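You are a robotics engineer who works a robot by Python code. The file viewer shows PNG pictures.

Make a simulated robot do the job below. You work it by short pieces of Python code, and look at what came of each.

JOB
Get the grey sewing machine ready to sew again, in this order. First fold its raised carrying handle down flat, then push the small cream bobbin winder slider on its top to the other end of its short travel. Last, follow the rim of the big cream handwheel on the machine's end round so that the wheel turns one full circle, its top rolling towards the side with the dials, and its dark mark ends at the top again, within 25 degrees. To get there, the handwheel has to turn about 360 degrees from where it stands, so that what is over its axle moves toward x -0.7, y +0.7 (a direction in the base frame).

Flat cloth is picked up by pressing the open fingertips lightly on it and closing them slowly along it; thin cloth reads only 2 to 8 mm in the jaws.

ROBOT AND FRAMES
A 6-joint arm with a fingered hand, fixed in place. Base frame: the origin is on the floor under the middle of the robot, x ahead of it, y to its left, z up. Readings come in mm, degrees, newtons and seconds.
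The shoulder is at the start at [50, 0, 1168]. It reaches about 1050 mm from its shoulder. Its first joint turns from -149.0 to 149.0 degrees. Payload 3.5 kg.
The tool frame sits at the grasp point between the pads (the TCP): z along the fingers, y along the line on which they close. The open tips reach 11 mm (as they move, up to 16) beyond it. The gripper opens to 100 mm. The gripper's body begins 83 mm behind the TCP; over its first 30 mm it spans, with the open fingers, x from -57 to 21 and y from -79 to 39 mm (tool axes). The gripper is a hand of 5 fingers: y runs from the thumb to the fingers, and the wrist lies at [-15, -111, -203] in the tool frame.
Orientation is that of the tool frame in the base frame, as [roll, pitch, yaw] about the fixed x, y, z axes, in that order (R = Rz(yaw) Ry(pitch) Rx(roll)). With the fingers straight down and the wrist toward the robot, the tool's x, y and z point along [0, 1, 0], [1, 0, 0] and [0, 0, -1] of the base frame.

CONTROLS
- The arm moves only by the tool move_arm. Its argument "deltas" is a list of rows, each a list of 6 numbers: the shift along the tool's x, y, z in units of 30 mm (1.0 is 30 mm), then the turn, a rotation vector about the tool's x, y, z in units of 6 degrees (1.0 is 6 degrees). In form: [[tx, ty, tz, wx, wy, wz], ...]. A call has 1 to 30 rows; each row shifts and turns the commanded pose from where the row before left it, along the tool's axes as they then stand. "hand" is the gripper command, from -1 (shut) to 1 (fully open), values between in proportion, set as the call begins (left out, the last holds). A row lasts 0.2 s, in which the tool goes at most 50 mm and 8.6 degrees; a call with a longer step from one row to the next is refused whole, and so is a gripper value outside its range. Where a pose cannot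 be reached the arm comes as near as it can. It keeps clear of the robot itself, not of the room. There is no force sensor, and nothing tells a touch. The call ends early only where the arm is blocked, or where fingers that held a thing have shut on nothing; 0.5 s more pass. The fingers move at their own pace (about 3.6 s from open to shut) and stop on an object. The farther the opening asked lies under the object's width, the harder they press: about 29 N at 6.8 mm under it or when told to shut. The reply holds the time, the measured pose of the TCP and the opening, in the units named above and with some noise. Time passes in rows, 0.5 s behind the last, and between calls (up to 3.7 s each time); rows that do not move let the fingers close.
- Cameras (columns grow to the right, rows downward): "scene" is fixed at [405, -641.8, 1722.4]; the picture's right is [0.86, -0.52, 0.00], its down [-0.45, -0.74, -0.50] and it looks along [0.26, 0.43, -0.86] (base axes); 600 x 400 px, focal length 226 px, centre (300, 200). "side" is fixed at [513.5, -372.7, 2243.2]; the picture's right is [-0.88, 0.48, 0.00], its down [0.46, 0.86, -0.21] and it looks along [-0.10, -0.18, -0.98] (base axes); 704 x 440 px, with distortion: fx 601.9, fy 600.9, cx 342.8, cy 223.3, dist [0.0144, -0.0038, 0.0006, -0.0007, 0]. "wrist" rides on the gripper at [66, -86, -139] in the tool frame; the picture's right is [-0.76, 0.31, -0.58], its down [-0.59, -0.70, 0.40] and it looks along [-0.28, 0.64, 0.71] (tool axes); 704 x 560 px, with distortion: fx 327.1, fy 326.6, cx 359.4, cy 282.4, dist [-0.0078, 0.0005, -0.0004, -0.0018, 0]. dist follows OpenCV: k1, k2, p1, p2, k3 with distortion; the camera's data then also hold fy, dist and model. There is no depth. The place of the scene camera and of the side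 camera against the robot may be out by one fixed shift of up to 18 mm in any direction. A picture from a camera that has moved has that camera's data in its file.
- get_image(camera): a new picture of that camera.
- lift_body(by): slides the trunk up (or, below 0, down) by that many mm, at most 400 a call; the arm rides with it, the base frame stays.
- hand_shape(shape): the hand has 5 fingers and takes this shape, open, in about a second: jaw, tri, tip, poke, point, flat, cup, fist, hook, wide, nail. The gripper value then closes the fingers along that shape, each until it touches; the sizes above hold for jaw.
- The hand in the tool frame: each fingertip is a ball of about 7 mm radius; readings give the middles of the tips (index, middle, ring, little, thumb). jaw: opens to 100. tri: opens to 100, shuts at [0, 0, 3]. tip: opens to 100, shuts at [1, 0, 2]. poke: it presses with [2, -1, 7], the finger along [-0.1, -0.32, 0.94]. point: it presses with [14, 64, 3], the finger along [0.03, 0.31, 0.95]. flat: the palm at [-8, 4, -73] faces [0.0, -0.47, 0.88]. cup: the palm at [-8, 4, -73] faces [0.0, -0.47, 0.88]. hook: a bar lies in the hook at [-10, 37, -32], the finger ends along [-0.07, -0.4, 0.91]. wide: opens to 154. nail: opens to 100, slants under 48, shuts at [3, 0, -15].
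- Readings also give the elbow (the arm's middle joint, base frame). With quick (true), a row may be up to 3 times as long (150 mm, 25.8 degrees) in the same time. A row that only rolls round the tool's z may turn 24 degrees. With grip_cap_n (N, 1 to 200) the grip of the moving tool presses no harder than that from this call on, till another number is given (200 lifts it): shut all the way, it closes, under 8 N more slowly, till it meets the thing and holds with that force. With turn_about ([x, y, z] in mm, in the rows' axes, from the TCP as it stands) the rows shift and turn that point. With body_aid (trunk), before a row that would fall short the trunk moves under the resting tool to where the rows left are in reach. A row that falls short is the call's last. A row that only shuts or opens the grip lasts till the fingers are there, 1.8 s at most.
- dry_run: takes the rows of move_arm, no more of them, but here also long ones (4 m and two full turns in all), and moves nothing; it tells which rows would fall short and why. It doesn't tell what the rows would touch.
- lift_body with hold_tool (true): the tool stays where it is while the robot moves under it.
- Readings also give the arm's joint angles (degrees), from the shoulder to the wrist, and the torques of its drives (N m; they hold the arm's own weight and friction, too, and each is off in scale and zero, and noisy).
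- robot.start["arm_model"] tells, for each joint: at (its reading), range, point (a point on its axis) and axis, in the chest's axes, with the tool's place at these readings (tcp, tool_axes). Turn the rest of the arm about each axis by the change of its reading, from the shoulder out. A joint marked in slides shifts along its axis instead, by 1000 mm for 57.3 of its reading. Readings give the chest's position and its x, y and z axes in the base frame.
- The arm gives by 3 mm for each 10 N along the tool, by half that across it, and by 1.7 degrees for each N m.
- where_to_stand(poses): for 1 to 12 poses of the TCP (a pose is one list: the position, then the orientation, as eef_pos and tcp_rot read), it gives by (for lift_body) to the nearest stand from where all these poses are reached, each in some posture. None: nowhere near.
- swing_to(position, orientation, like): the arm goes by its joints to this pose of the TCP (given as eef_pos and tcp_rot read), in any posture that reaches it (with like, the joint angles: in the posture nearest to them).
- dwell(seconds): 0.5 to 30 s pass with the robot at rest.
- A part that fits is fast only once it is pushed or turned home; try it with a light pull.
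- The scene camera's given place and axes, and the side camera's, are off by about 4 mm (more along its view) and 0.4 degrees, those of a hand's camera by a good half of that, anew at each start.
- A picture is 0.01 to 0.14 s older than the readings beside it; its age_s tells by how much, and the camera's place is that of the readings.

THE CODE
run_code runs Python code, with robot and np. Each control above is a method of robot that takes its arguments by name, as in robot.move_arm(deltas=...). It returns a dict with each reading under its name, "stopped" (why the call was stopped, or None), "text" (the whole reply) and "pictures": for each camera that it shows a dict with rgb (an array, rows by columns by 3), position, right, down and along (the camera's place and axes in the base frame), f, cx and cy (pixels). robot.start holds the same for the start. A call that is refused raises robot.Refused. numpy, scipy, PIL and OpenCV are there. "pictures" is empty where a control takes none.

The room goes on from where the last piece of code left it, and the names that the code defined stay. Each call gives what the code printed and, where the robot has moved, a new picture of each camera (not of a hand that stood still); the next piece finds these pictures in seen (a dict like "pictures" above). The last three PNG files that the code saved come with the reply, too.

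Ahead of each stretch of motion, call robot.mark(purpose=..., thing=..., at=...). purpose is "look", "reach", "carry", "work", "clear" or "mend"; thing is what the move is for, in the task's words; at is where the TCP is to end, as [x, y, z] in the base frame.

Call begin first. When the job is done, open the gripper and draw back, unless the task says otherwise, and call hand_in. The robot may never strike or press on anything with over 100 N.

Request:
begin()

```text
The code runs in /workdir/runs/start0.
clock: 0.0
eef_pos: [742.3, 111.6, 1239.5]
tcp_rot: [-179.9, 0.0, 89.9]
gripper_width: 99.9
shape: jaw
fingertips: [[6.2, 55.0, 0.2], [-10.9, 56.8, 4.2], [-27.8, 57.5, -0.2], [-42.3, 53.3, -21.4], [0.2, -58.1, 2.6]]
joint angles: [-9.3, 115.0, 0.0, 9.8, -5.7, -78.5, 8.6]
joint torques: [-0.17, 15.72, -0.32, 11.61, -0.13, 0.8, 0.05]
elbow: [542.8, 79.8, 1399.0]
trunk travel left (down, up): [-663.0, 47.0]
chest position: [-1.3, 0.4, 1167.5]
chest axes: [[1.0, 0.0, 0.0005], [0.0, 1.0, -0.0009], [-0.0005, 0.0009, 1.0]]
at 0 s; pictures: scene, wrist, side
```

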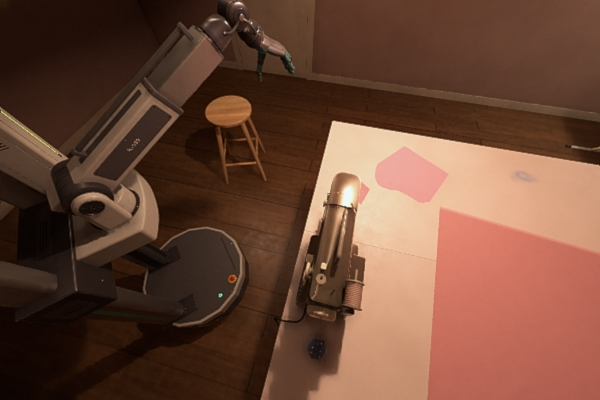

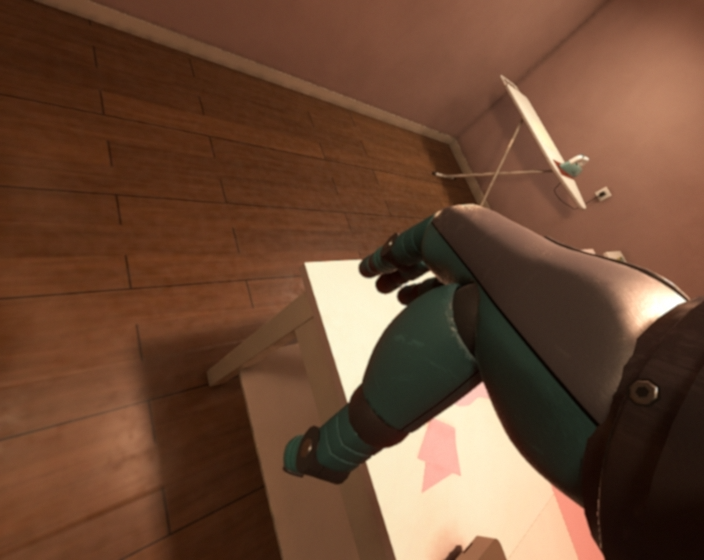

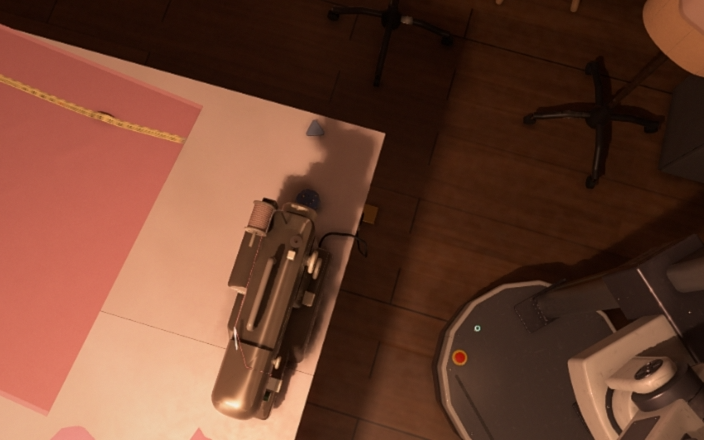

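```python
from PIL import Image
import json
S=robot.start
print(S.keys())
for k,v in S['pictures'].items():
    print(k,{a:b for a,b in v.items() if a!='rgb'})
print(S['arm_model'])
def crop(p,box,s,name):
    im=Image.fromarray(p['rgb']).crop(box)
    im=im.resize((im.width*s,im.height*s),Image.BICUBIC); im.save(name)
crop(S['pictures']['scene'],(270,160,400,370),6,'a.png')
crop(S['pictures']['side'],(190,170,370,430),5,'b.png')
```

```text
dict_keys(['stopped', 'text', 'clock', 'eef_pos', 'tcp_rot', 'gripper_width', 'shape', 'fingertips', 'joint angles', 'joint torques', 'elbow', 'trunk travel left (down, up)', 'chest position', 'chest axes', 'pictures', 'arm_model'])
scene {'position': array([ 405. , -641.8, 1722.4]), 'right': array([ 0.8561, -0.5168,  0.    ]), 'down': array([-0.4466, -0.7398, -0.5032]), 'along': array([ 0.26  ,  0.4308, -0.8642]), 'f': 226.3, 'cx': 300.0, 'cy': 200.0, 'age_s': 0.046}
wrist {'position': array([ 654.4,  177.4, 1379. ]), 'right': array([ 0.3065, -0.7566,  0.5775]), 'down': array([-0.7019, -0.5894, -0.3998]), 'along': array([ 0.643 , -0.2829, -0.7117]), 'f': 327.1, 'cx': 359.4, 'cy': 282.4, 'fy': 326.6, 'dist': array([-0.0078,  0.0005, -0.0004, -0.0018,  0.    ]), 'model': 'radial', 'age_s': 0.048}
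side {'position': array([ 513.5, -372.7, 2243.2]), 'right': array([-0.8799,  0.4751,  0.    ]), 'down': array([ 0.4649,  0.8609, -0.2066]), 'along': array([-0.0982, -0.1818, -0.9784]), 'f': 601.9, 'cx': 342.8, 'cy': 223.3, 'fy': 600.9, 'dist': array([ 0.0144, -0.0038,  0.0006, -0.0007,  0.    ]), 'model': 'radial', 'age_s': 0.04}
{'at': [-9.26, 115.05, 0.0, 9.76, -5.67, -78.46, 8.55], 'range': [[-147.0, 147.0], [38.0, 138.0], [0.0, 0.0], [0.0, 19.0], [-164.0, 164.0], [-115.0, 115.0], [-172.0, 172.0]], 'point': [[50.6, -0.9, -129.7], [50.6, -1.0, 0.3], [372.6, 51.3, 152.6], [542.9, 79.0, 233.1], [542.9, 79.0, 233.1], [632.3, 93.5, 275.4], [671.4, 93.6, 223.4]], 'axis': [[-0.0005, 0.0009, -1.0], [0.1609, -0.987, -0.0009], [0.0, 0.0, 0.0], [0.8944, 0.1454, 0.423], [0.8944, 0.1454, 0.423], [0.1189, -0.9889, 0.0886], [0.6015, 0.0007, -0.7989]], 'slides': [False, False, False, True, False, False, False], 'tcp': [743.4, 108.7, 72.4], 'tool_axes': [[-0.0001, 1.0, 0.0009], [1.0, 0.0001, -0.0004], [-0.0004, 0.0009, -1.0]]}
at 0 s; pictures: a.png, b.png
```

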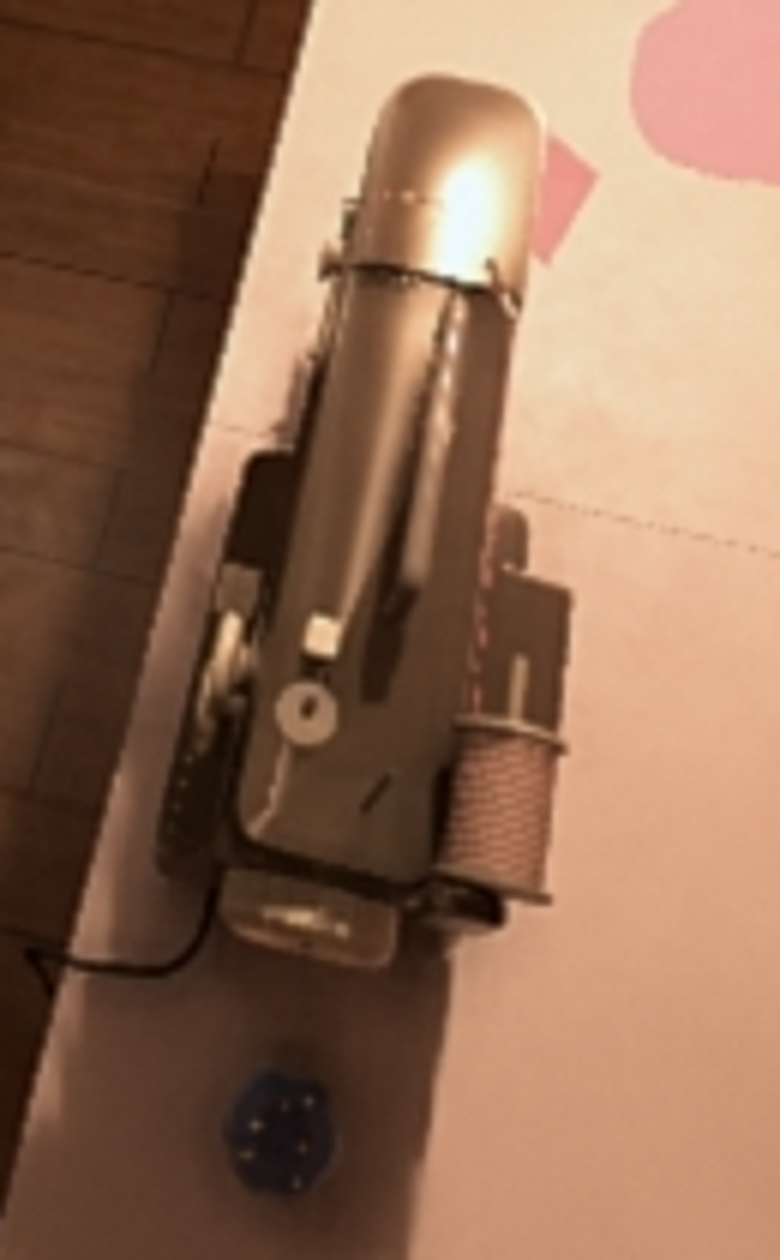

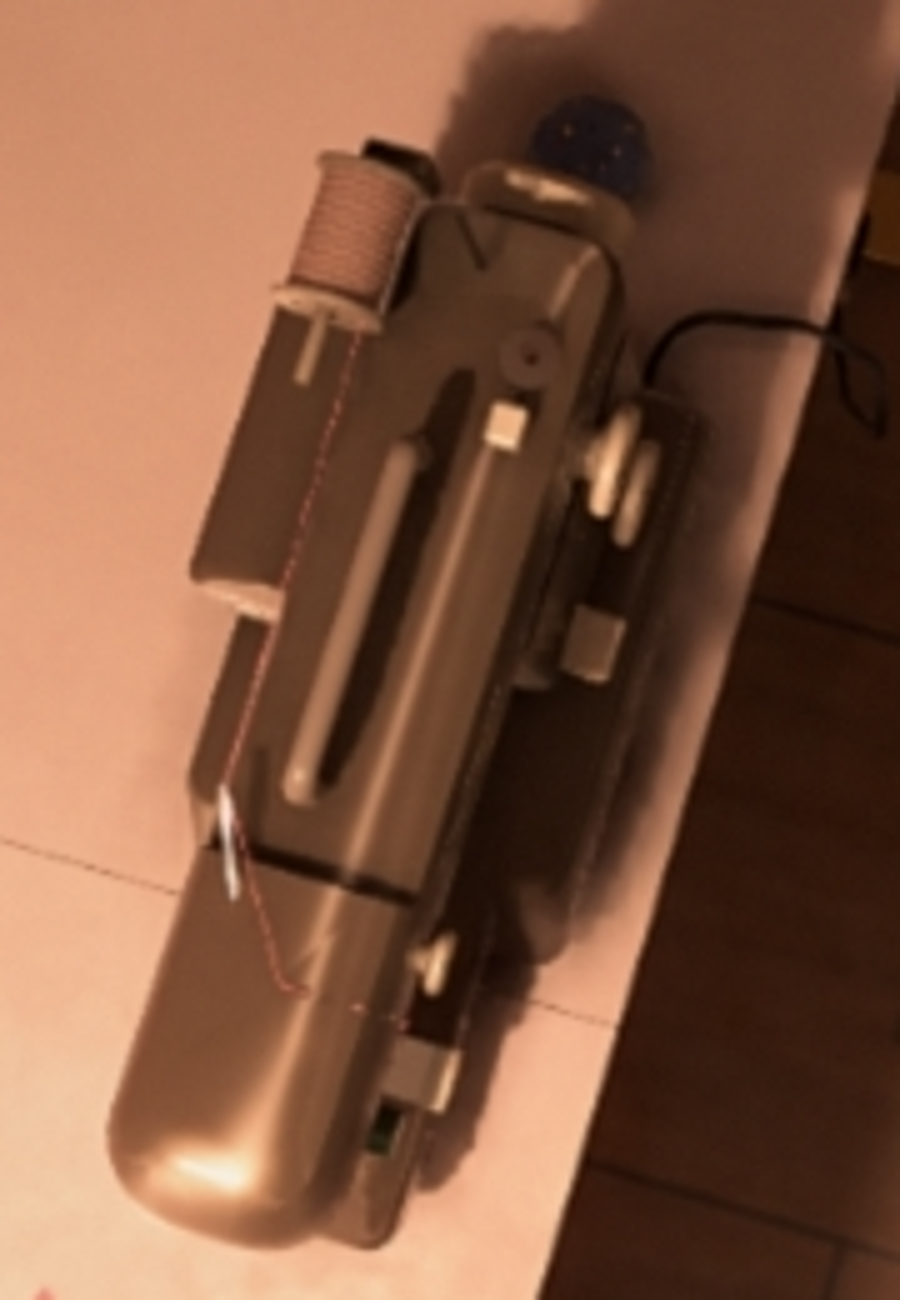

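```python
import cv2
from scipy.spatial.transform import Rotation as Rot
np.set_printoptions(precision=1,suppress=True,linewidth=160)
def KD(p):
    return np.array([[p['f'],0,p['cx']],[0,p.get('fy',p['f']),p['cy']],[0,0,1.]]), np.array(p.get('dist',np.zeros(5)),float)
def ray(p,uv):
    K,D=KD(p)
    x,y=cv2.undistortPoints(np.array([[uv]],float),K,D)[0,0]
    d=p['right']*x+p['down']*y+p['along']
    return np.array(p['position'],float),d/np.linalg.norm(d)
def proj(p,X):
    X=np.atleast_2d(np.array(X,float))-p['position']
    C=np.stack([X@p['right'],X@p['down'],X@p['along']],1)
    K,D=KD(p)
    return cv2.projectPoints(C,np.zeros(3),np.zeros(3),K,D)[0][:,0]
def tri(*obs):
    A=np.zeros((3,3));b=np.zeros(3)
    for p,uv in obs:
        o,d=ray(p,uv);M=np.eye(3)-np.outer(d,d);A+=M;b+=M@o
    X=np.linalg.solve(A,b)
    return X,[np.round(proj(p,X)[0]-uv,1) for p,uv in obs]
def onz(p,uv,z):
    o,d=ray(p,uv);return o+d*(z-o[2])/d[2]
def avg(cam,n=8):
    ims=[]
    for i in range(n):
        r=robot.get_image(camera=cam);p=r['pictures'][cam];ims.append(p['rgb'].astype(float))
    q=dict(p);q['rgb']=np.clip(np.mean(ims,0),0,255).astype(np.uint8);q['fl']=np.mean(ims,0);return q
sc0=avg('scene');sd0=avg('side')
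from PIL import ImageDraw
def crop(p,box,s,name,g=1.0,pts=None,grid=10):
    a=p.get('fl',p['rgb'].astype(float))[box[1]:box[3],box[0]:box[2]]
    a=255*(a/255)**g
    a=cv2.resize(a.astype(np.float32),None,fx=s,fy=s,interpolation=cv2.INTER_CUBIC)
    im=Image.fromarray(np.clip(a,0,255).astype(np.uint8));d=ImageDraw.Draw(im)
    if grid:
        for u in range((box[0]//grid+1)*grid,box[2],grid):
            x=(u-box[0]+.5)*s;d.line([x,0,x,8],fill=(0,255,255));d.text((x+2,8),str(u),fill=(0,255,255))
        for v in range((box[1]//grid+1)*grid,box[3],grid):
            y=(v-box[1]+.5)*s;d.line([0,y,8,y],fill=(0,255,255));d.text((10,y-5),str(v),fill=(0,255,255))
    if pts is not None:
        for u,v in proj(p,pts):
            x=(u-box[0]+.5)*s;y=(v-box[1]+.5)*s;d.ellipse([x-2,y-2,x+2,y+2],fill=(0,255,0))
    im.save(name)
crop(sc0,(295,235,375,330),12,'a.png',.6)
crop(sd0,(235,190,335,290),11,'b.png',.6)
crop(sd0,(215,250,325,360),10,'c.png',.6)
print(robot.get_image(camera='side')['text'])
```

```text
taken
at 0 s; pictures: a.png, b.png, c.png
```

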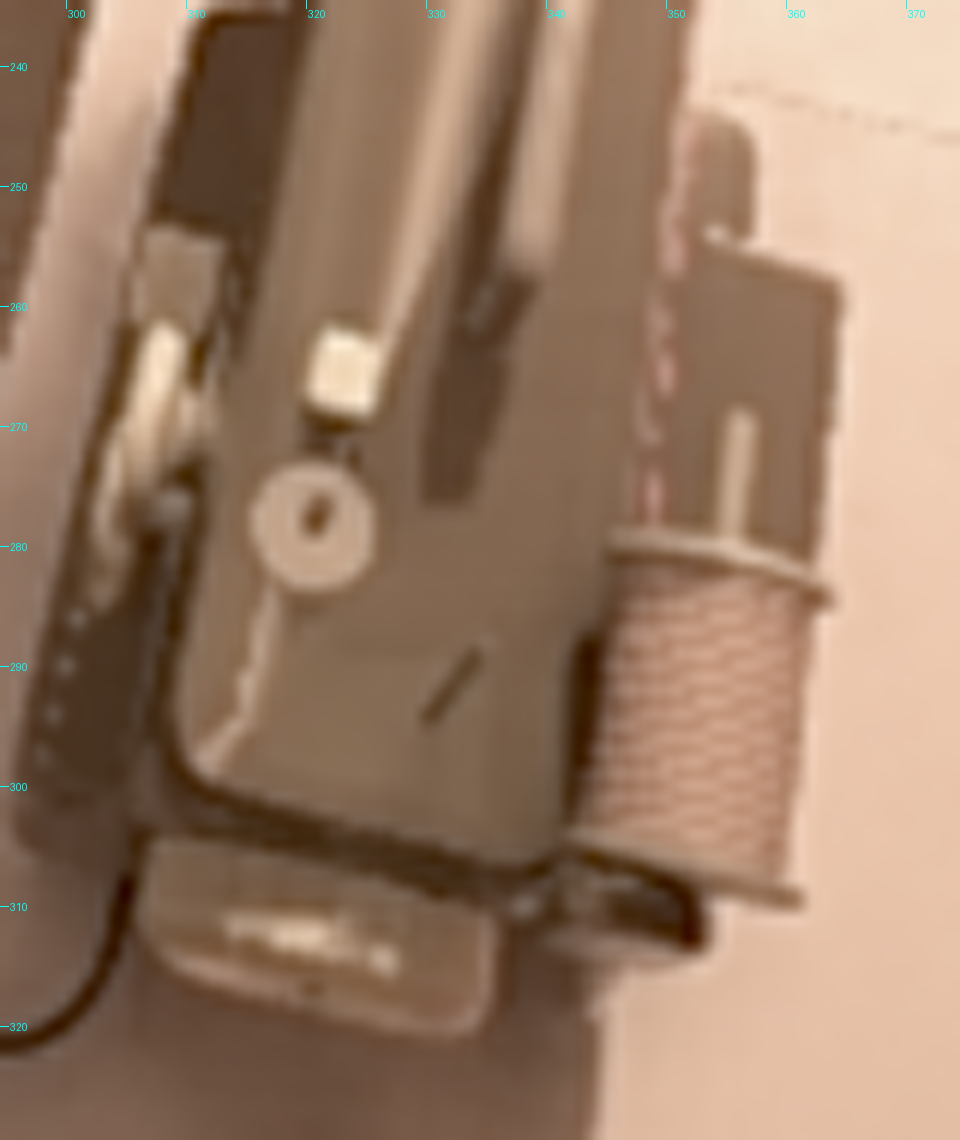

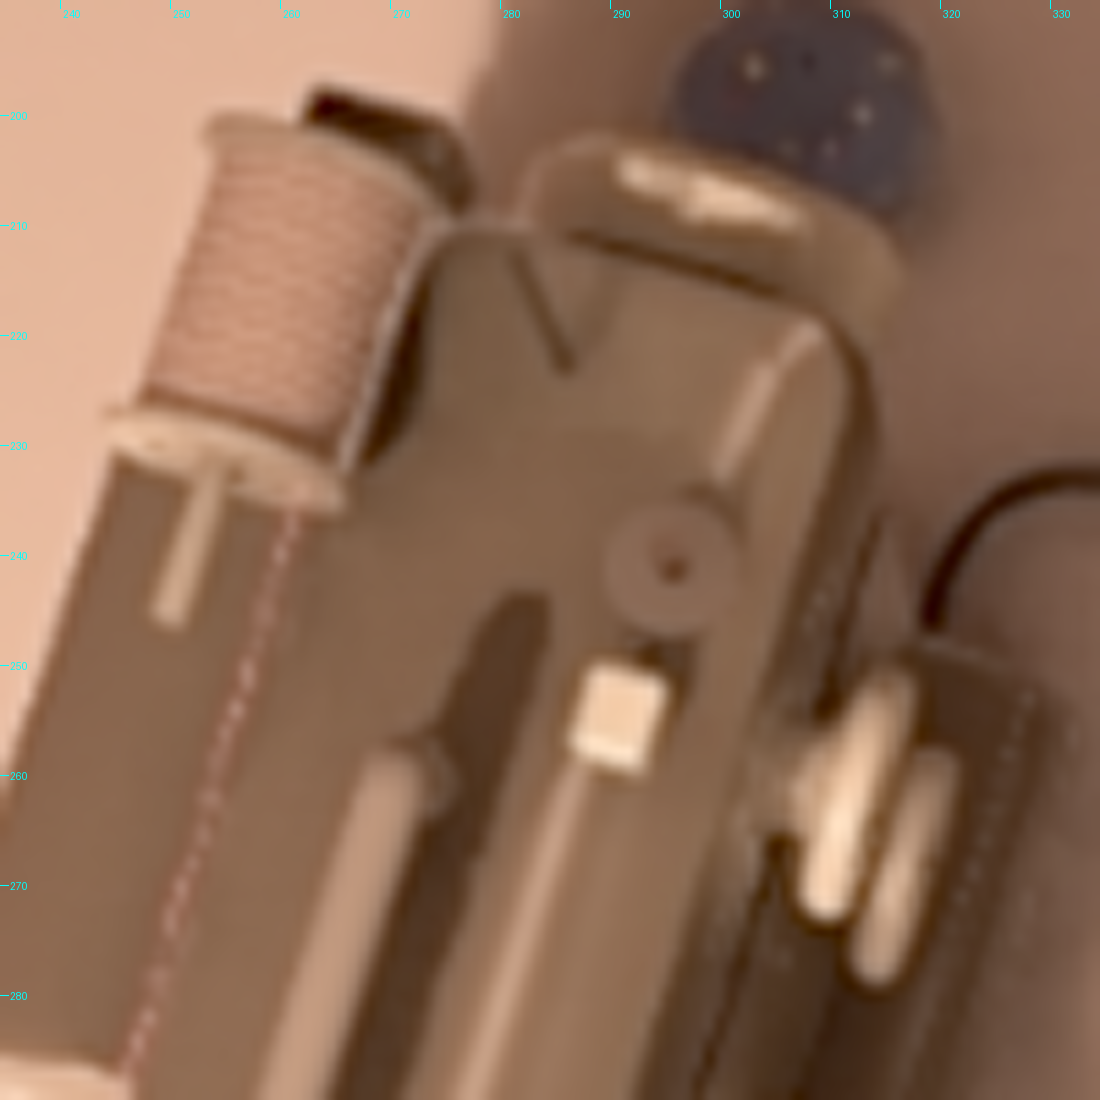

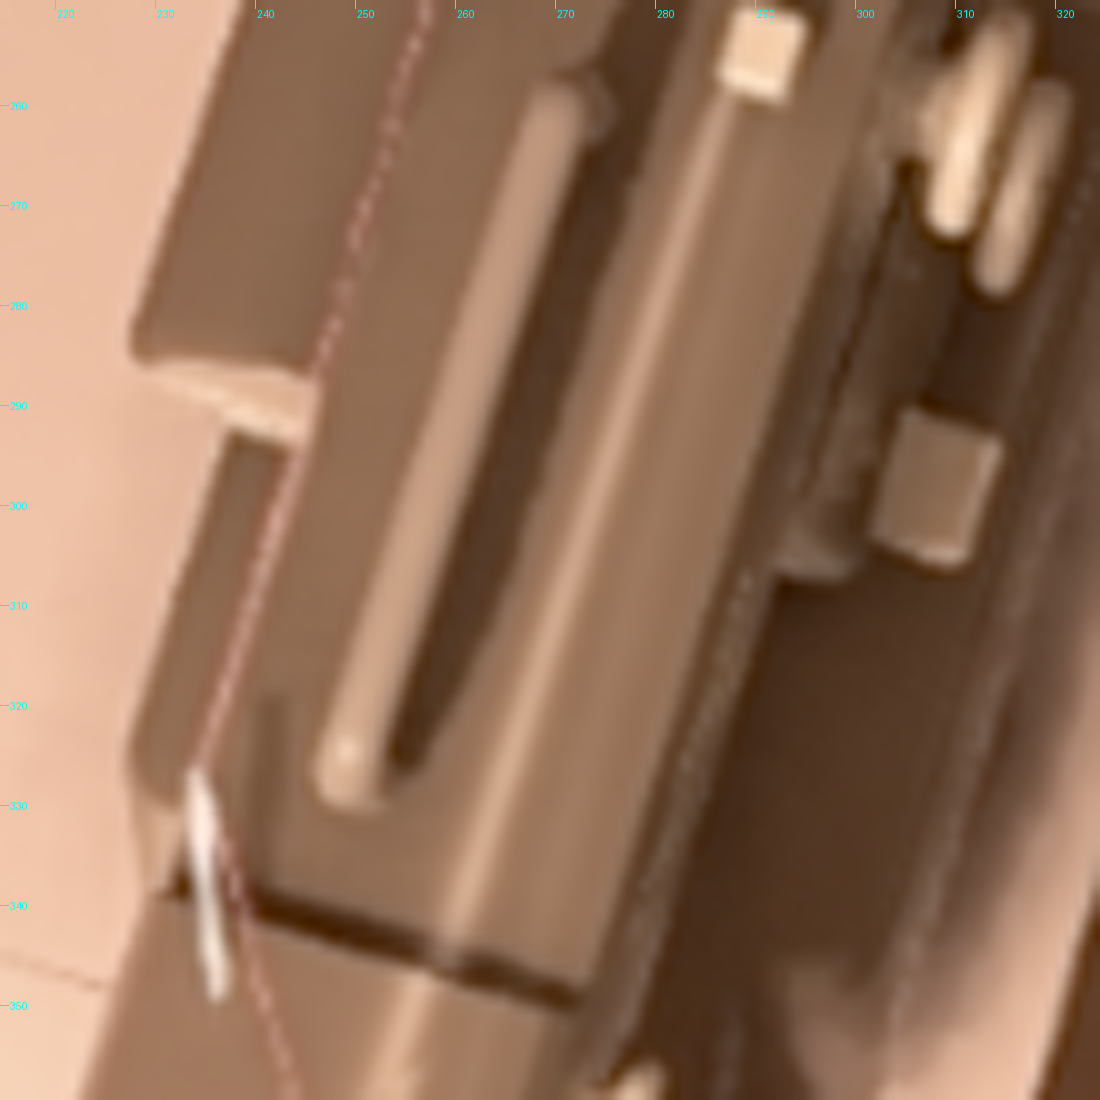

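```python
crop(sc0,(310,170,380,270),12,'a.png',.8)
P={'slider':((323.2,265.5),(290.9,254.3)),
'bobbin':((320.6,278.4),(295.6,241.2)),
'hbar_near':((338.5,255.5),(270.3,260.5)),
'hbar_far':((345.5,210),(249.3,326)),
'spoolpin':((356.3,269),(249.7,246)),
'dial':((307.3,267),(312.3,262.5)),
'cushion':((316.5,349),(307.5,201)),
'wheeltop':((321,312),(299.5,208)),
'hinge_near':((334.5,261),(273,260)),
}
for k,(a,b) in P.items(): print(k,*tri((sc0,a),(sd0,b)))
crop(sc0,(240,100,460,400),4,'b.png',.8,grid=20)
crop(sd0,(80,80,420,440),3,'c.png',.8,grid=20)
```

```text
slider [ 515.4 -558.9 1211.5] [array([-0.1,  0. ]), array([-0.1, -0. ])]
bobbin [ 497.2 -577.7 1199.8] [array([-0.,  0.]), array([ 0., -0.])]
hbar_near [ 550.9 -561.9 1234.8] [array([-0.2, -0. ]), array([-0.2, -0. ])]
hbar_far [ 630.5 -480.6 1237.2] [array([-0.1,  0. ]), array([-0.2, -0. ])]
spoolpin [ 571.  -603.9 1220.3] [array([-0.1, -0. ]), array([-0.1, -0. ])]
dial [ 489.  -535.1 1170. ] [array([-0.3,  0. ]), array([-0.4, -0. ])]
cushion [ 424.9 -706.6  901. ] [array([ 0.1, -0. ]), array([ 0.2, -0. ])]
wheeltop [ 462.6 -633.4 1177.5] [array([-0.2,  0. ]), array([-0.2, -0. ])]
hinge_near [ 545.6 -564.2 1207.6] [array([0.8, 0. ]), array([1.1, 0.1])]
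at 0 s; pictures: a.png, b.png, c.png
```

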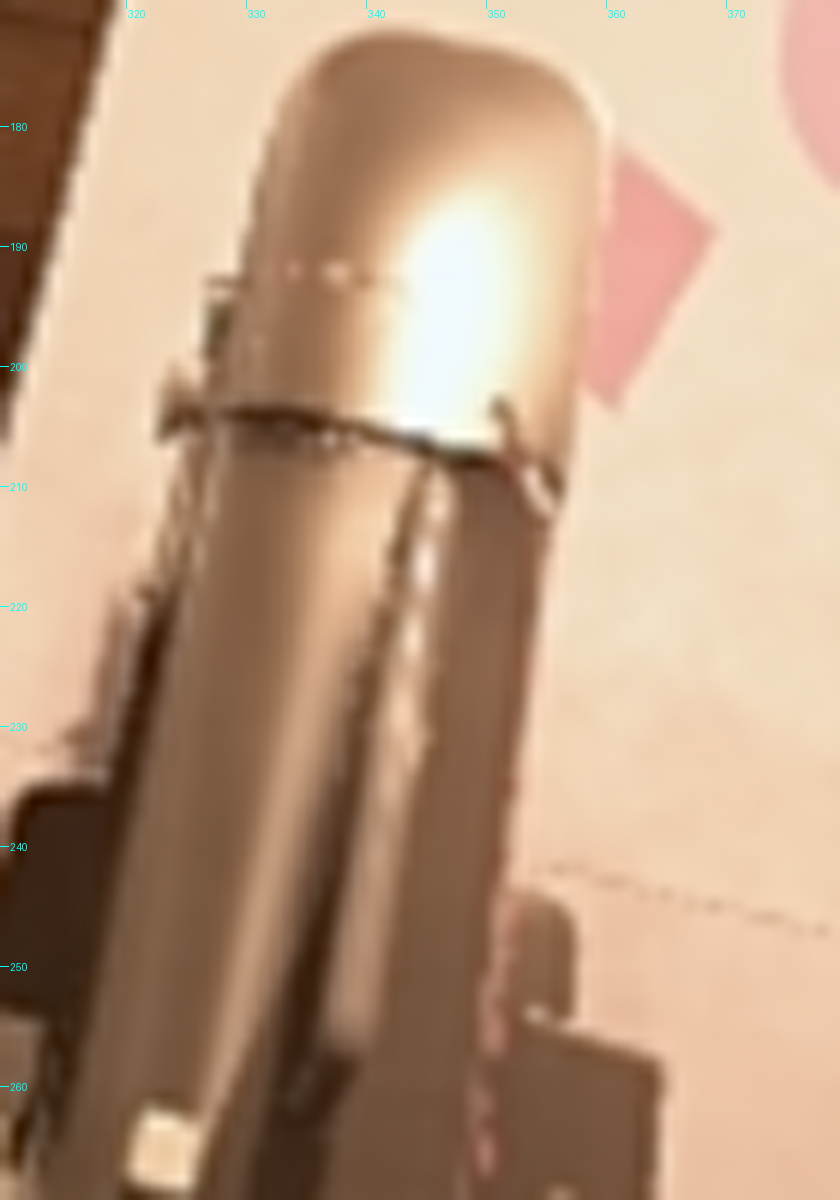

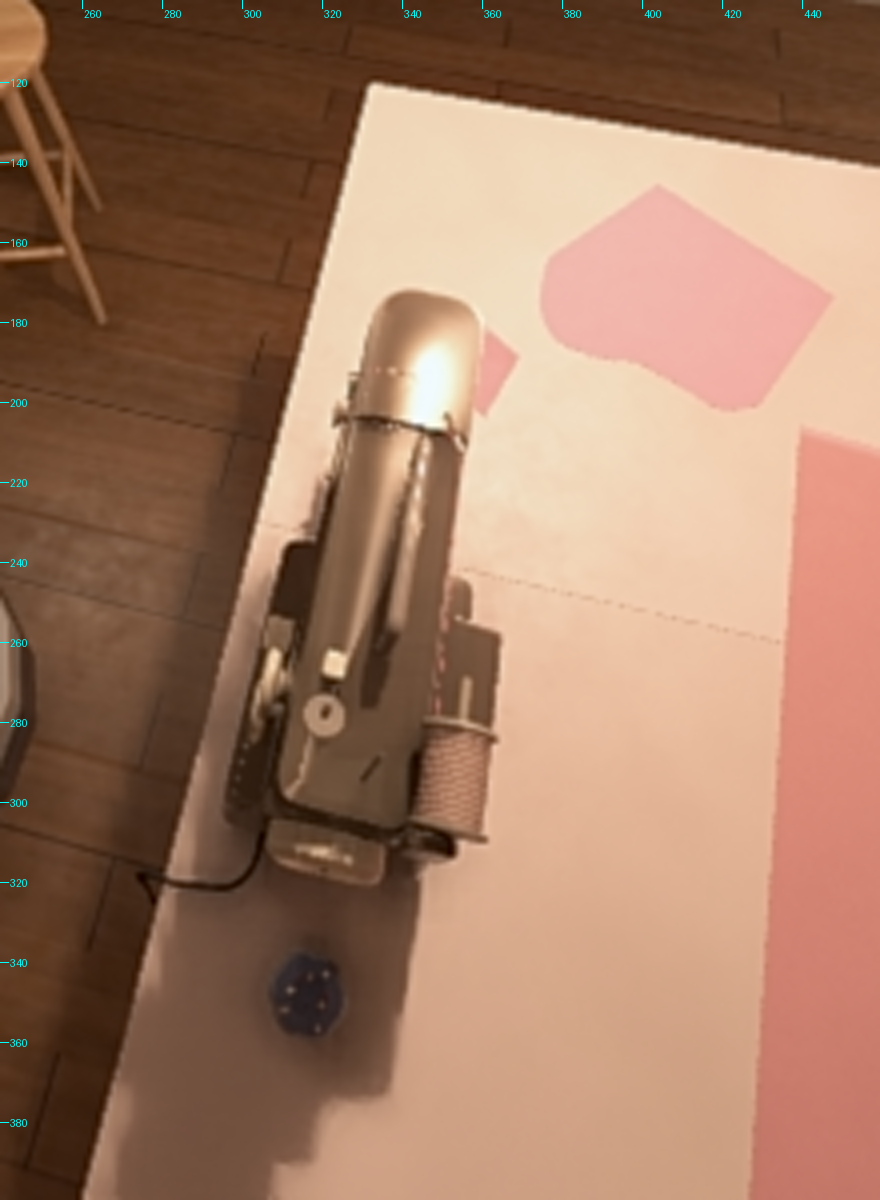

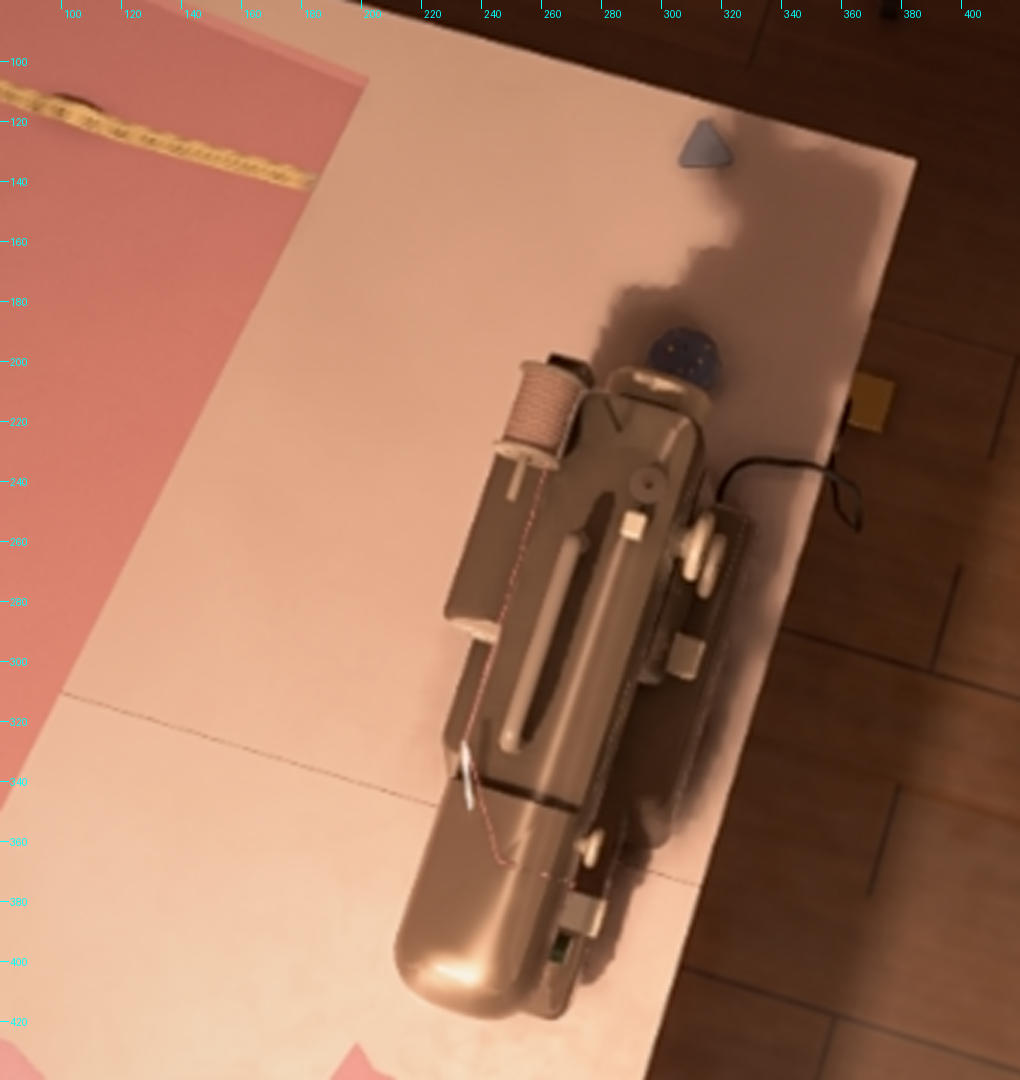

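```python
from scipy.spatial.transform import Slerp
ang=np.radians(45.6)
A=np.array([np.cos(ang),np.sin(ang),0]);F=np.array([-np.sin(ang),np.cos(ang),0]);Z=np.array([0,0,1.])
M=np.stack([A,F,Z],1); O=np.array([550.9,-561.9,0])
def W(a,f,z): return O+M@np.array([a,f,z],float)
def m(X): return M.T@(np.array(X,float)-O)
for k,(a,b) in P.items(): print(k,m(tri((sc0,a),(sd0,b))[0]))
def pose(r): return np.array(r['eef_pos'],float),Rot.from_euler('xyz',r['tcp_rot'],degrees=True).as_matrix()
def rpy(R): return Rot.from_matrix(R).as_euler('xyz',degrees=True)
def rot(ax,deg): return Rot.from_rotvec(np.array(ax,float)/np.linalg.norm(ax)*np.radians(deg)).as_matrix()
def rows_of(p,R,poses):
    rows=[]
    for q,Q in poses:
        rows.append(list(R.T@(q-p)/30)+list(np.degrees(Rot.from_matrix(R.T@Q).as_rotvec())/6));p,R=q,Q
    return [[float(x) for x in r] for r in rows]
def ortho(p,z,name,ar=(-150,230),fr=(-90,110),s=3,g=.7):
    aa,ff=np.meshgrid(np.arange(ar[0],ar[1],1/s),np.arange(fr[1],fr[0],-1/s))
    X=O+aa.reshape(-1,1)*A+ff.reshape(-1,1)*F+z*Z
    uv=proj(p,X).reshape(aa.shape+(2,)).astype(np.float32)
    a=cv2.remap((255*(p.get('fl',p['rgb'].astype(float))/255)**g).astype(np.float32),uv[...,0],uv[...,1],cv2.INTER_CUBIC)
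    im=Image.fromarray(np.clip(a,0,255).astype(np.uint8));d=ImageDraw.Draw(im)
    for u in range(ar[0]//20*20+20,ar[1],20): x=(u-ar[0])*s;d.line([x,0,x,8],fill=(0,255,255));d.text((x+2,8),str(u),fill=(0,255,255))
    for v in range(fr[0]//20*20+20,fr[1],20): y=(fr[1]-v)*s;d.line([0,y,8,y],fill=(0,255,255));d.text((10,y-5),str(v),fill=(0,255,255))
    im.save(name)
ortho(sc0,1198,'a.png');ortho(sd0,1198,'b.png')
Rdown=np.stack([A,-F,-Z],1)
Rwheel=np.stack([Z,-F,A],1)@rot([1,0,0],15)
TIP=np.array([14,62,-3.5])
ps=[list(W(55,20,1235)-Rdown@TIP)+list(rpy(Rdown)),list(W(55,-35,1210)-Rdown@TIP)+list(rpy(Rdown))]
for df,dz in((0,30),(30,0),(0,-30),(-30,0)): ps.append(list(W(-135,13+df,1143+dz)-Rwheel@TIP)+list(rpy(Rwheel)))
print(robot.where_to_stand(poses=[[float(x) for x in p] for p in ps])['text'])
```

```text
slider [ -22.7   27.5 1211.5]
bobbin [ -48.8   27.3 1199.8]
hbar_near [   0.     0.  1234.8]
hbar_far [ 113.7    0.  1237.2]
spoolpin [ -15.9  -43.7 1220.3]
dial [ -24.1   63.  1170. ]
cushion [-191.5  -11.2  901. ]
wheeltop [-112.9   13.  1177.5]
hinge_near [  -5.4    2.1 1207.6]
solution.py:74: UserWarning: Gimbal lock detected. Setting third angle to zero since it is not possible to uniquely determine all angles.
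by: None
at 0 s; pictures: scene, wrist, side, a.png, b.png
```

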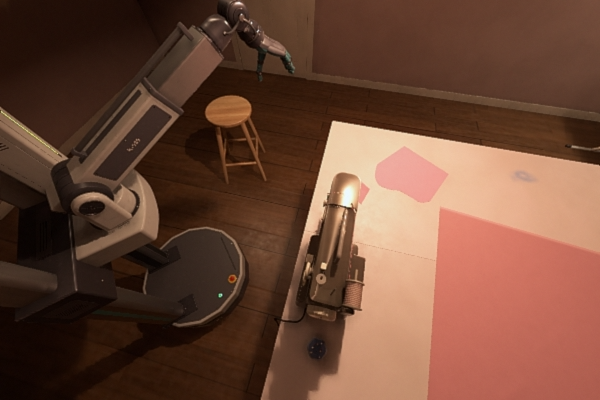

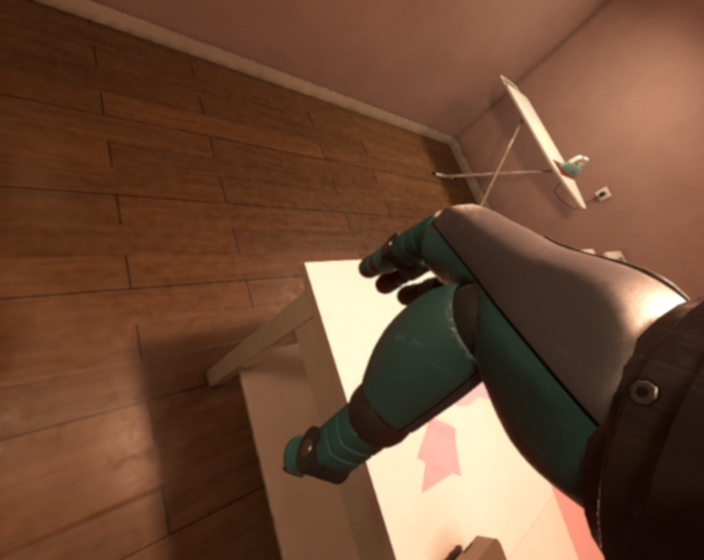

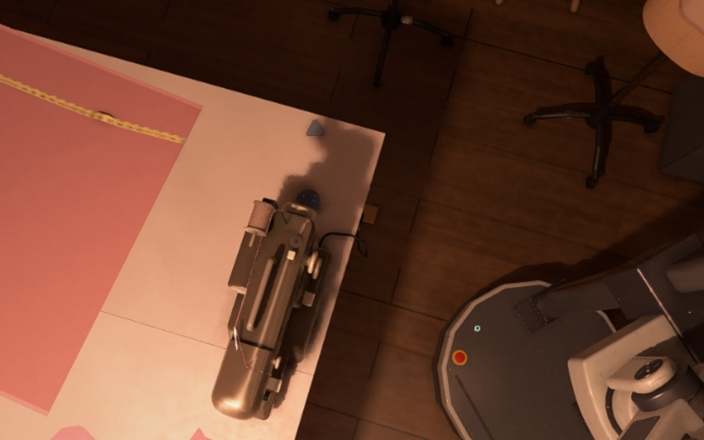

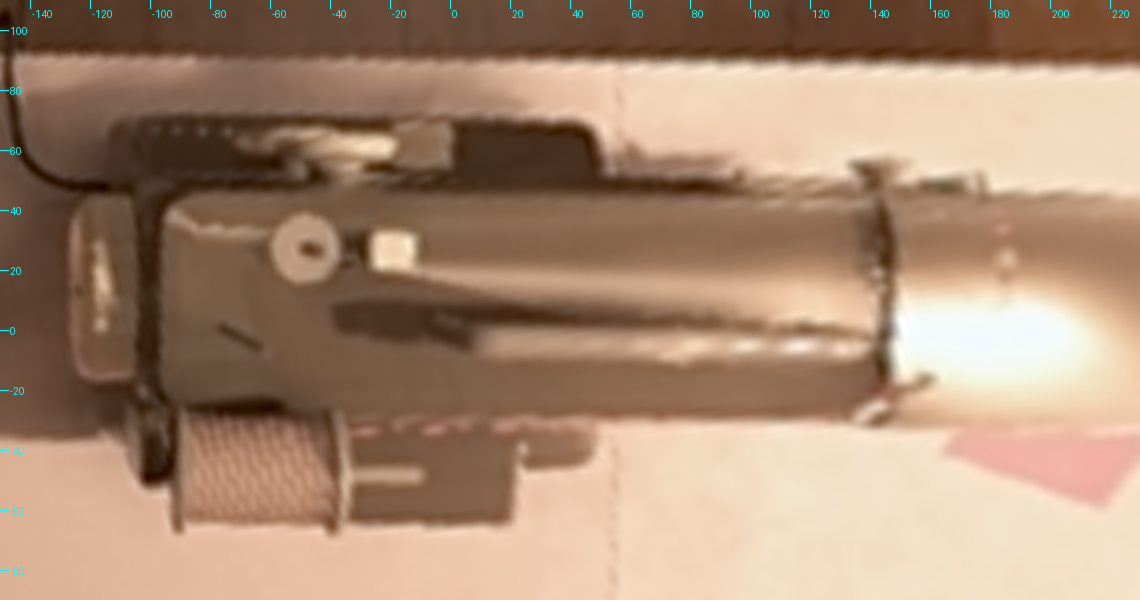

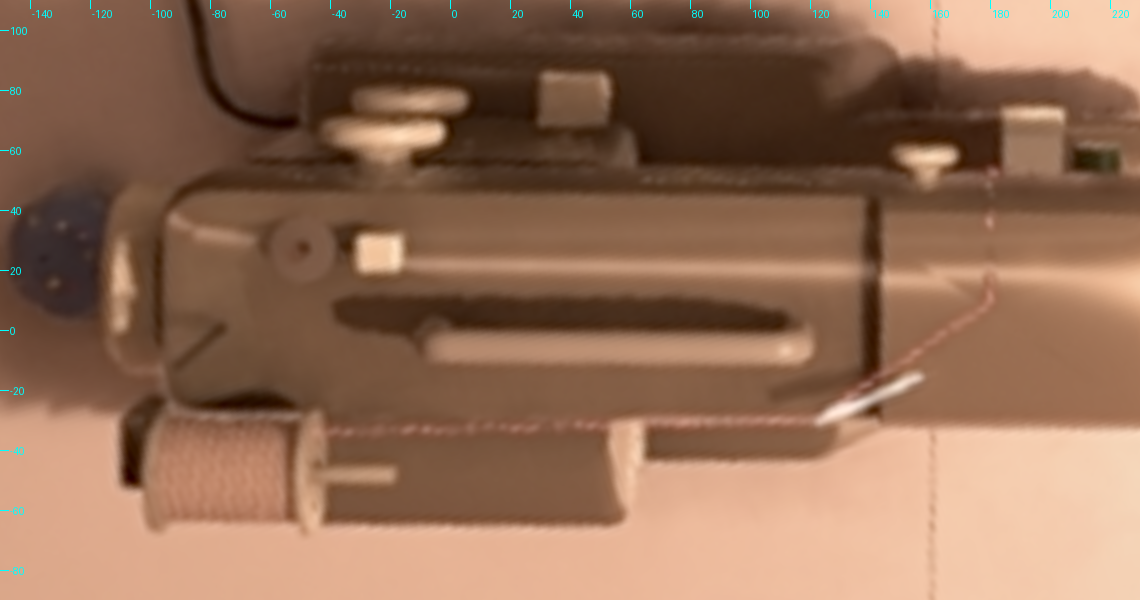

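```python
import warnings;warnings.filterwarnings('ignore')
from scipy.optimize import least_squares
AM=S['arm_model'];q0=np.array(AM['at']);CH=np.array(S['chest position'])
def fk(q,ch=None):
    ch=CH if ch is None else ch
    R=np.eye(3);t=np.zeros(3);pts=[]
    for i in range(7):
        ax=np.array(AM['axis'][i]);pt=np.array(AM['point'][i]);d=q[i]-q0[i]
        if np.linalg.norm(ax)>0:
            if AM['slides'][i]: t=t+R@ax*d*1000/57.3
            else:
                Q=rot(ax,d);t=t+R@(pt-Q@pt);R=R@Q
        pts.append(R@pt+t+ch)
    return R@np.array(AM['tcp'])+t+ch,R@np.array(AM['tool_axes']).T,pts
def ik(p,R,q=None,ch=None):
    q=q0.copy() if q is None else np.array(q,float)
    def f(x):
        a,b,_=fk(x,ch);return np.r_[a-p,200*Rot.from_matrix(b.T@R).as_rotvec(),x[2]]
    s=least_squares(f,q);return s.x
qd=ik(W(55,20,1235)-Rdown@TIP,Rdown);print(qd,ik(W(55,-35,1210)-Rdown@TIP,Rdown,qd))
for tilt in (15,0,-15,-30):
  for roll in (0,-30,-60):
    Rw=rot(A,-roll)@np.stack([Z,-F,A],1)@rot([1,0,0],tilt)
    fd=M.T@Rw@np.array([.03,.31,.95])
    print(tilt,roll,np.round(fd,2).tolist(),[ik(W(-135,13+df,1143+dz)-Rw@TIP,Rw,[70,100,0,15,70,-90,0]) for df,dz in((30,0),(-30,0))])
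```

```text
[ 46.9 115.6   0.    8.    1.5 -78.6  -2.3] [ 46.6 111.6  -0.   10.3   1.4 -74.5  -2.2]
15 0 [1.0, -0.05, 0.03] [array([  79.9,   85.8,    0. ,   14.3,   89. , -103.5,   -4.3]), array([  77.3,   86.1,    0. ,   17.1,   89.3, -100.9,   -4. ])]
15 -30 [1.0, -0.06, -0.0] [array([  79.9,   90.7,    0. ,   14.2,   79. , -106. ,   25.7]), array([  77.3,   90.6,    0. ,   17.1,   79.1, -103.5,   26.2])]
15 -60 [1.0, -0.05, -0.03] [array([  78.5,   94.7,   -0. ,   15.9,   71.4, -112.9,   55.1]), array([  76.1,   94.4,   -0. ,   18.8,   71.4, -110.5,   55.6])]
0 0 [0.95, -0.31, 0.03] [array([ 80.1,  85.4,   0. ,  10.4,  90.1, -88.7,  -4.7]), array([ 77.3,  85.7,   0. ,  13.2,  90.3, -85.9,  -4.4])]
0 -30 [0.95, -0.28, -0.13] [array([ 79.7,  93.2,   0. ,  10.7,  72.6, -93. ,  27.1]), array([ 76.9,  93. ,   0. ,  13.6,  72.5, -90.3,  27.7])]
0 -60 [0.95, -0.18, -0.25] [array([  77.2,   98.9,   -0. ,   13.7,   59.7, -105. ,   55.5]), array([  74.8,   98.3,   -0. ,   16.5,   59.5, -102.6,   56.2])]
-15 0 [0.84, -0.55, 0.03] [array([ 78.6,  84.9,   0. ,   6.5,  91.7, -72.3,  -5.4]), array([ 75.6,  85.3,   0. ,   9.4,  91.8, -69.3,  -5.1])]
-15 -30 [0.84, -0.49, -0.25] [array([ 77.8,  95.7,  -0. ,   7.3,  65. , -79. ,  30.6]), array([ 75. ,  95.3,  -0. ,  10.2,  64.6, -76.2,  31.5])]
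-15 -60 [0.84, -0.3, -0.46] [array([ 74.5, 102.8,  -0. ,  11.5,  47.4, -96.9,  57.9]), array([ 72.1, 101.9,  -0. ,  14.4,  46.9, -94.6,  58.8])]
-30 0 [0.67, -0.74, 0.03] [array([ 75. ,  84.3,   0. ,   3.2,  94.2, -53.8,  -7.1]), array([ 72. ,  84.8,   0. ,   6.2,  94.3, -50.8,  -6.8])]
-30 -30 [0.67, -0.66, -0.35] [array([ 74. ,  97.8,  -0. ,   4.2,  54.5, -64.3,  37.4]), array([ 71.2,  97.2,  -0. ,   7.3,  53.6, -61.7,  38.7])]
-30 -60 [0.67, -0.4, -0.63] [array([ 70.3, 106. ,   0. ,   9.5,  33.6, -89.1,  62.4]), array([ 68.1, 104.8,  -0. ,  12.5,  32.9, -86.9,  63.5])]
at 0 s; pictures: none, as the robot has not moved
```

```python
def wts(ps): return robot.where_to_stand(poses=[[float(x) for x in list(p)+list(rpy(R))] for p,R in ps])['text']
print(wts([(W(55,20,1235)-Rdown@TIP,Rdown),(W(55,-35,1210)-Rdown@TIP,Rdown)]))
for tilt in (15,5,0,-15):
  for roll in (0,-30):
    Rw=rot(A,-roll)@np.stack([Z,-F,A],1)@rot([1,0,0],tilt)
    print(tilt,roll,wts([(W(-135,13+df,1143+dz)-Rw@TIP,Rw) for df,dz in((30,0),(-30,0),(0,30),(0,-30))]))
```

```text
by: 0.0
15 0 by: None
15 -30 by: None
5 0 by: 0.0
5 -30 by: 0.0
0 0 by: 0.0
0 -30 by: 0.0
-15 0 by: 0.0
-15 -30 by: 0.0
at 0 s; pictures: scene, wrist, side
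```

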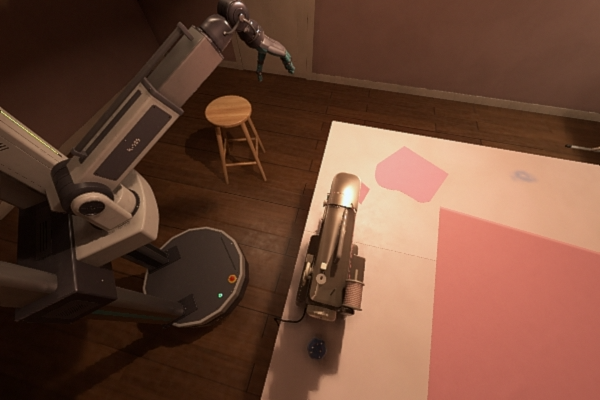

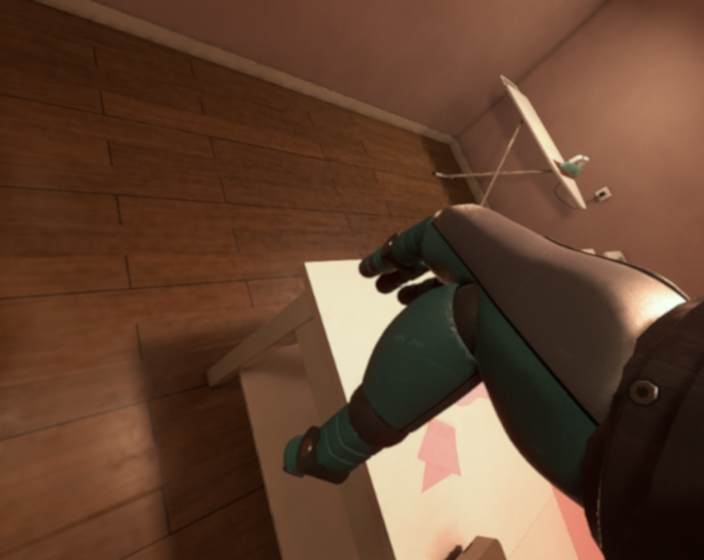

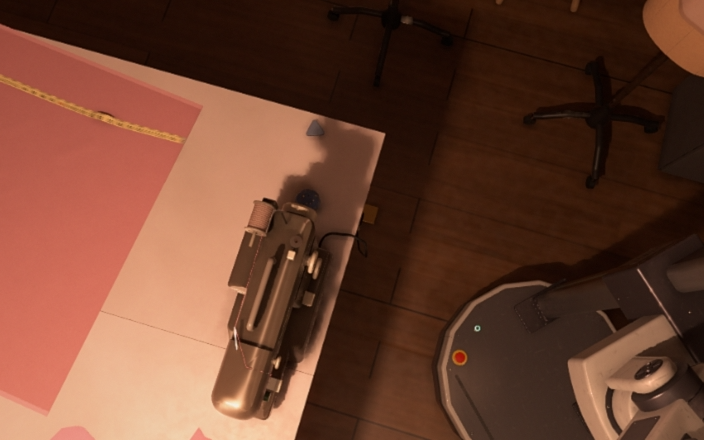

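```python
robot.mark(purpose='reach',thing='carrying handle',at=[float(x) for x in W(50,5,1290)-Rdown@rot([1,0,0],-10)@TIP])
r=robot.hand_shape(shape='point');print(r['text'])
TIP=np.array(r['fingertips'][0],float)
cp,cR=pose(r)
LOG=[]
def tipm(r):
    p,R=pose(r);return m(p+R@np.array(r['fingertips'][0]))
def run(poses,**kw):
    global cp,cR,last
    rows=rows_of(cp,cR,poses)
    r=robot.move_arm(deltas=rows,**kw);last=r
    cp,cR=poses[-1]
    p,R=pose(r)
    print('stopped',r['stopped'],'t',r['clock'],'tip',tipm(r),'err',M.T@(p-cp),np.round(np.degrees(Rot.from_matrix(R@cR.T).as_rotvec())@M,2).tolist(),'idx',r['fingertips'][0])
    print(' q',r['joint angles'],'tq',r['joint torques'])
    LOG.append((cp.copy(),cR.copy(),{k:v for k,v in r.items() if k!='pictures'}))
    return r
def ctip(): return m(cp+cR@TIP)
def tp(x,R): return (W(*x)-R@TIP,R)
def ease(n):
    t=np.arange(1,n+1)/n;return t-0.75*np.sin(2*np.pi*t)/(2*np.pi)
def bez(pts,R1,n,R0=None):
    R0=cR if R0 is None else R0
    sl=Slerp([0,1],Rot.from_matrix([R0,R1]));out=[]
    for t in np.clip(ease(n),0,1):
        c=np.array(pts,float)
        while len(c)>1:c=c[:-1]*(1-t)+c[1:]*t
        out.append(tp(c[0],sl(t).as_matrix()))
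    return out
Rh=Rdown@rot([1,0,0],-10)
s=ctip();print(s)
path=bez([s,[330,140,1335],[50,5,1290]],Rh,26)
rows=np.array(rows_of(cp,cR,path));print(np.linalg.norm(rows[:,:3],axis=1).max()*30,np.linalg.norm(rows[:,3:],axis=1).max()*6)
print(robot.dry_run(deltas=rows.tolist())['text'])
```

```text
clock: 1.6
eef_pos: [741.9, 111.3, 1239.6]
tcp_rot: [180.0, 0.1, 89.9]
gripper_width: 0.1
shape: point
fingertips: [[14.9, 64.1, -3.8], [-9.7, -18.2, -38.0], [-24.7, -20.2, -42.6], [-36.5, -17.2, -44.8], [18.2, 32.3, -24.9]]
joint angles: [-9.3, 115.1, 0.0, 9.7, -5.7, -78.5, 8.5]
joint torques: [-0.25, 16.42, -0.21, 11.17, -0.18, 0.8, 0.06]
elbow: [542.2, 82.8, 1402.3]
trunk travel left (down, up): [-663.0, 47.0]
chest position: [-1.4, 0.4, 1167.5]
chest axes: [[1.0, 0.0, 0.0006], [0.0, 1.0, -0.0009], [-0.0006, 0.0009, 1.0]]
[ 670.1  299.1 1243.4]
43.093272921651035 3.0397592879255297
every row is in reach
fingertips at the last pose, as now bent (base frame): [[584.0, -525.0, 1289.0], [505.0, -482.0, 1309.0], [493.0, -490.0, 1312.0], [487.0, -500.0, 1316.0], [562.0, -498.0, 1305.0]]
at 2 s; pictures: scene, wrist, side
```

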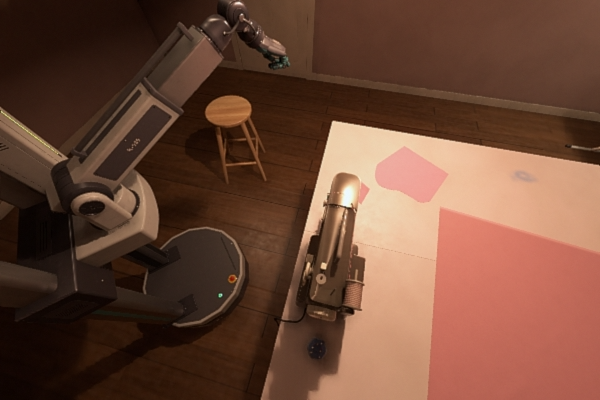

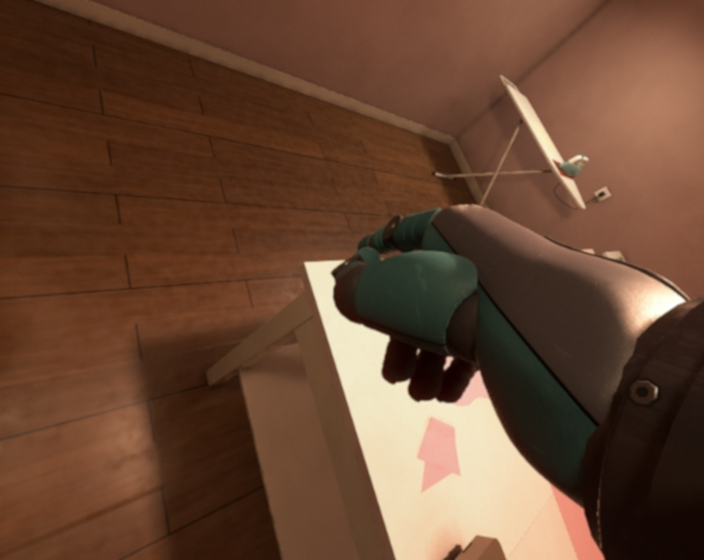

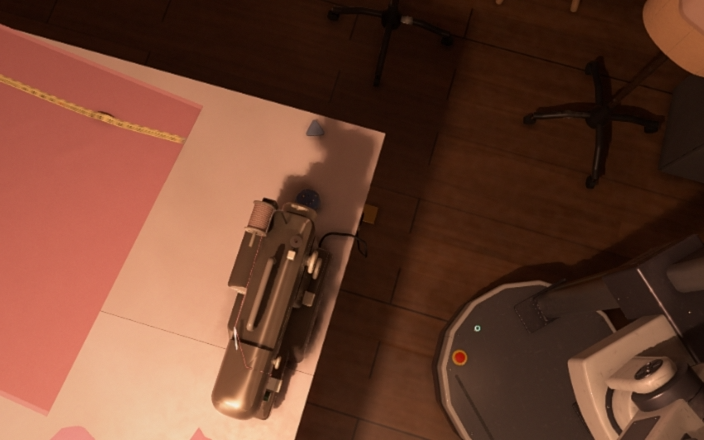

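```python
r=run(path)
w1=avg('wrist',4);sc1=avg('scene',6);sd1=avg('side',6)
p,R=pose(r);tips=p+np.array(r['fingertips'])@R.T
crop(sc1,(280,180,380,290),10,'a.png',.7,pts=tips)
crop(sd1,(215,235,325,345),10,'b.png',.7,pts=tips)
crop(w1,(180,120,480,400),4,'c.png',.7,pts=[W(0,0,1236),W(113.7,0,1236),W(113.7,0,1203),W(-22.7,27.5,1211.5),*tips],grid=20)
```

```text
stopped None t 7.8 tip [  50.1    3.1 1287.6] err [ 0.2 -2.7 -0.8] [0.3, -0.3, 0.2] idx [14.7, 63.0, -2.6]
 q [47.6, 117.8, 0.0, 7.8, 2.8, -71.2, -3.1] tq [-0.47, 14.44, -0.21, 12.24, 0.0, 0.97, 0.09]
at 8 s; pictures: scene, wrist, side, a.png, b.png, c.png
```

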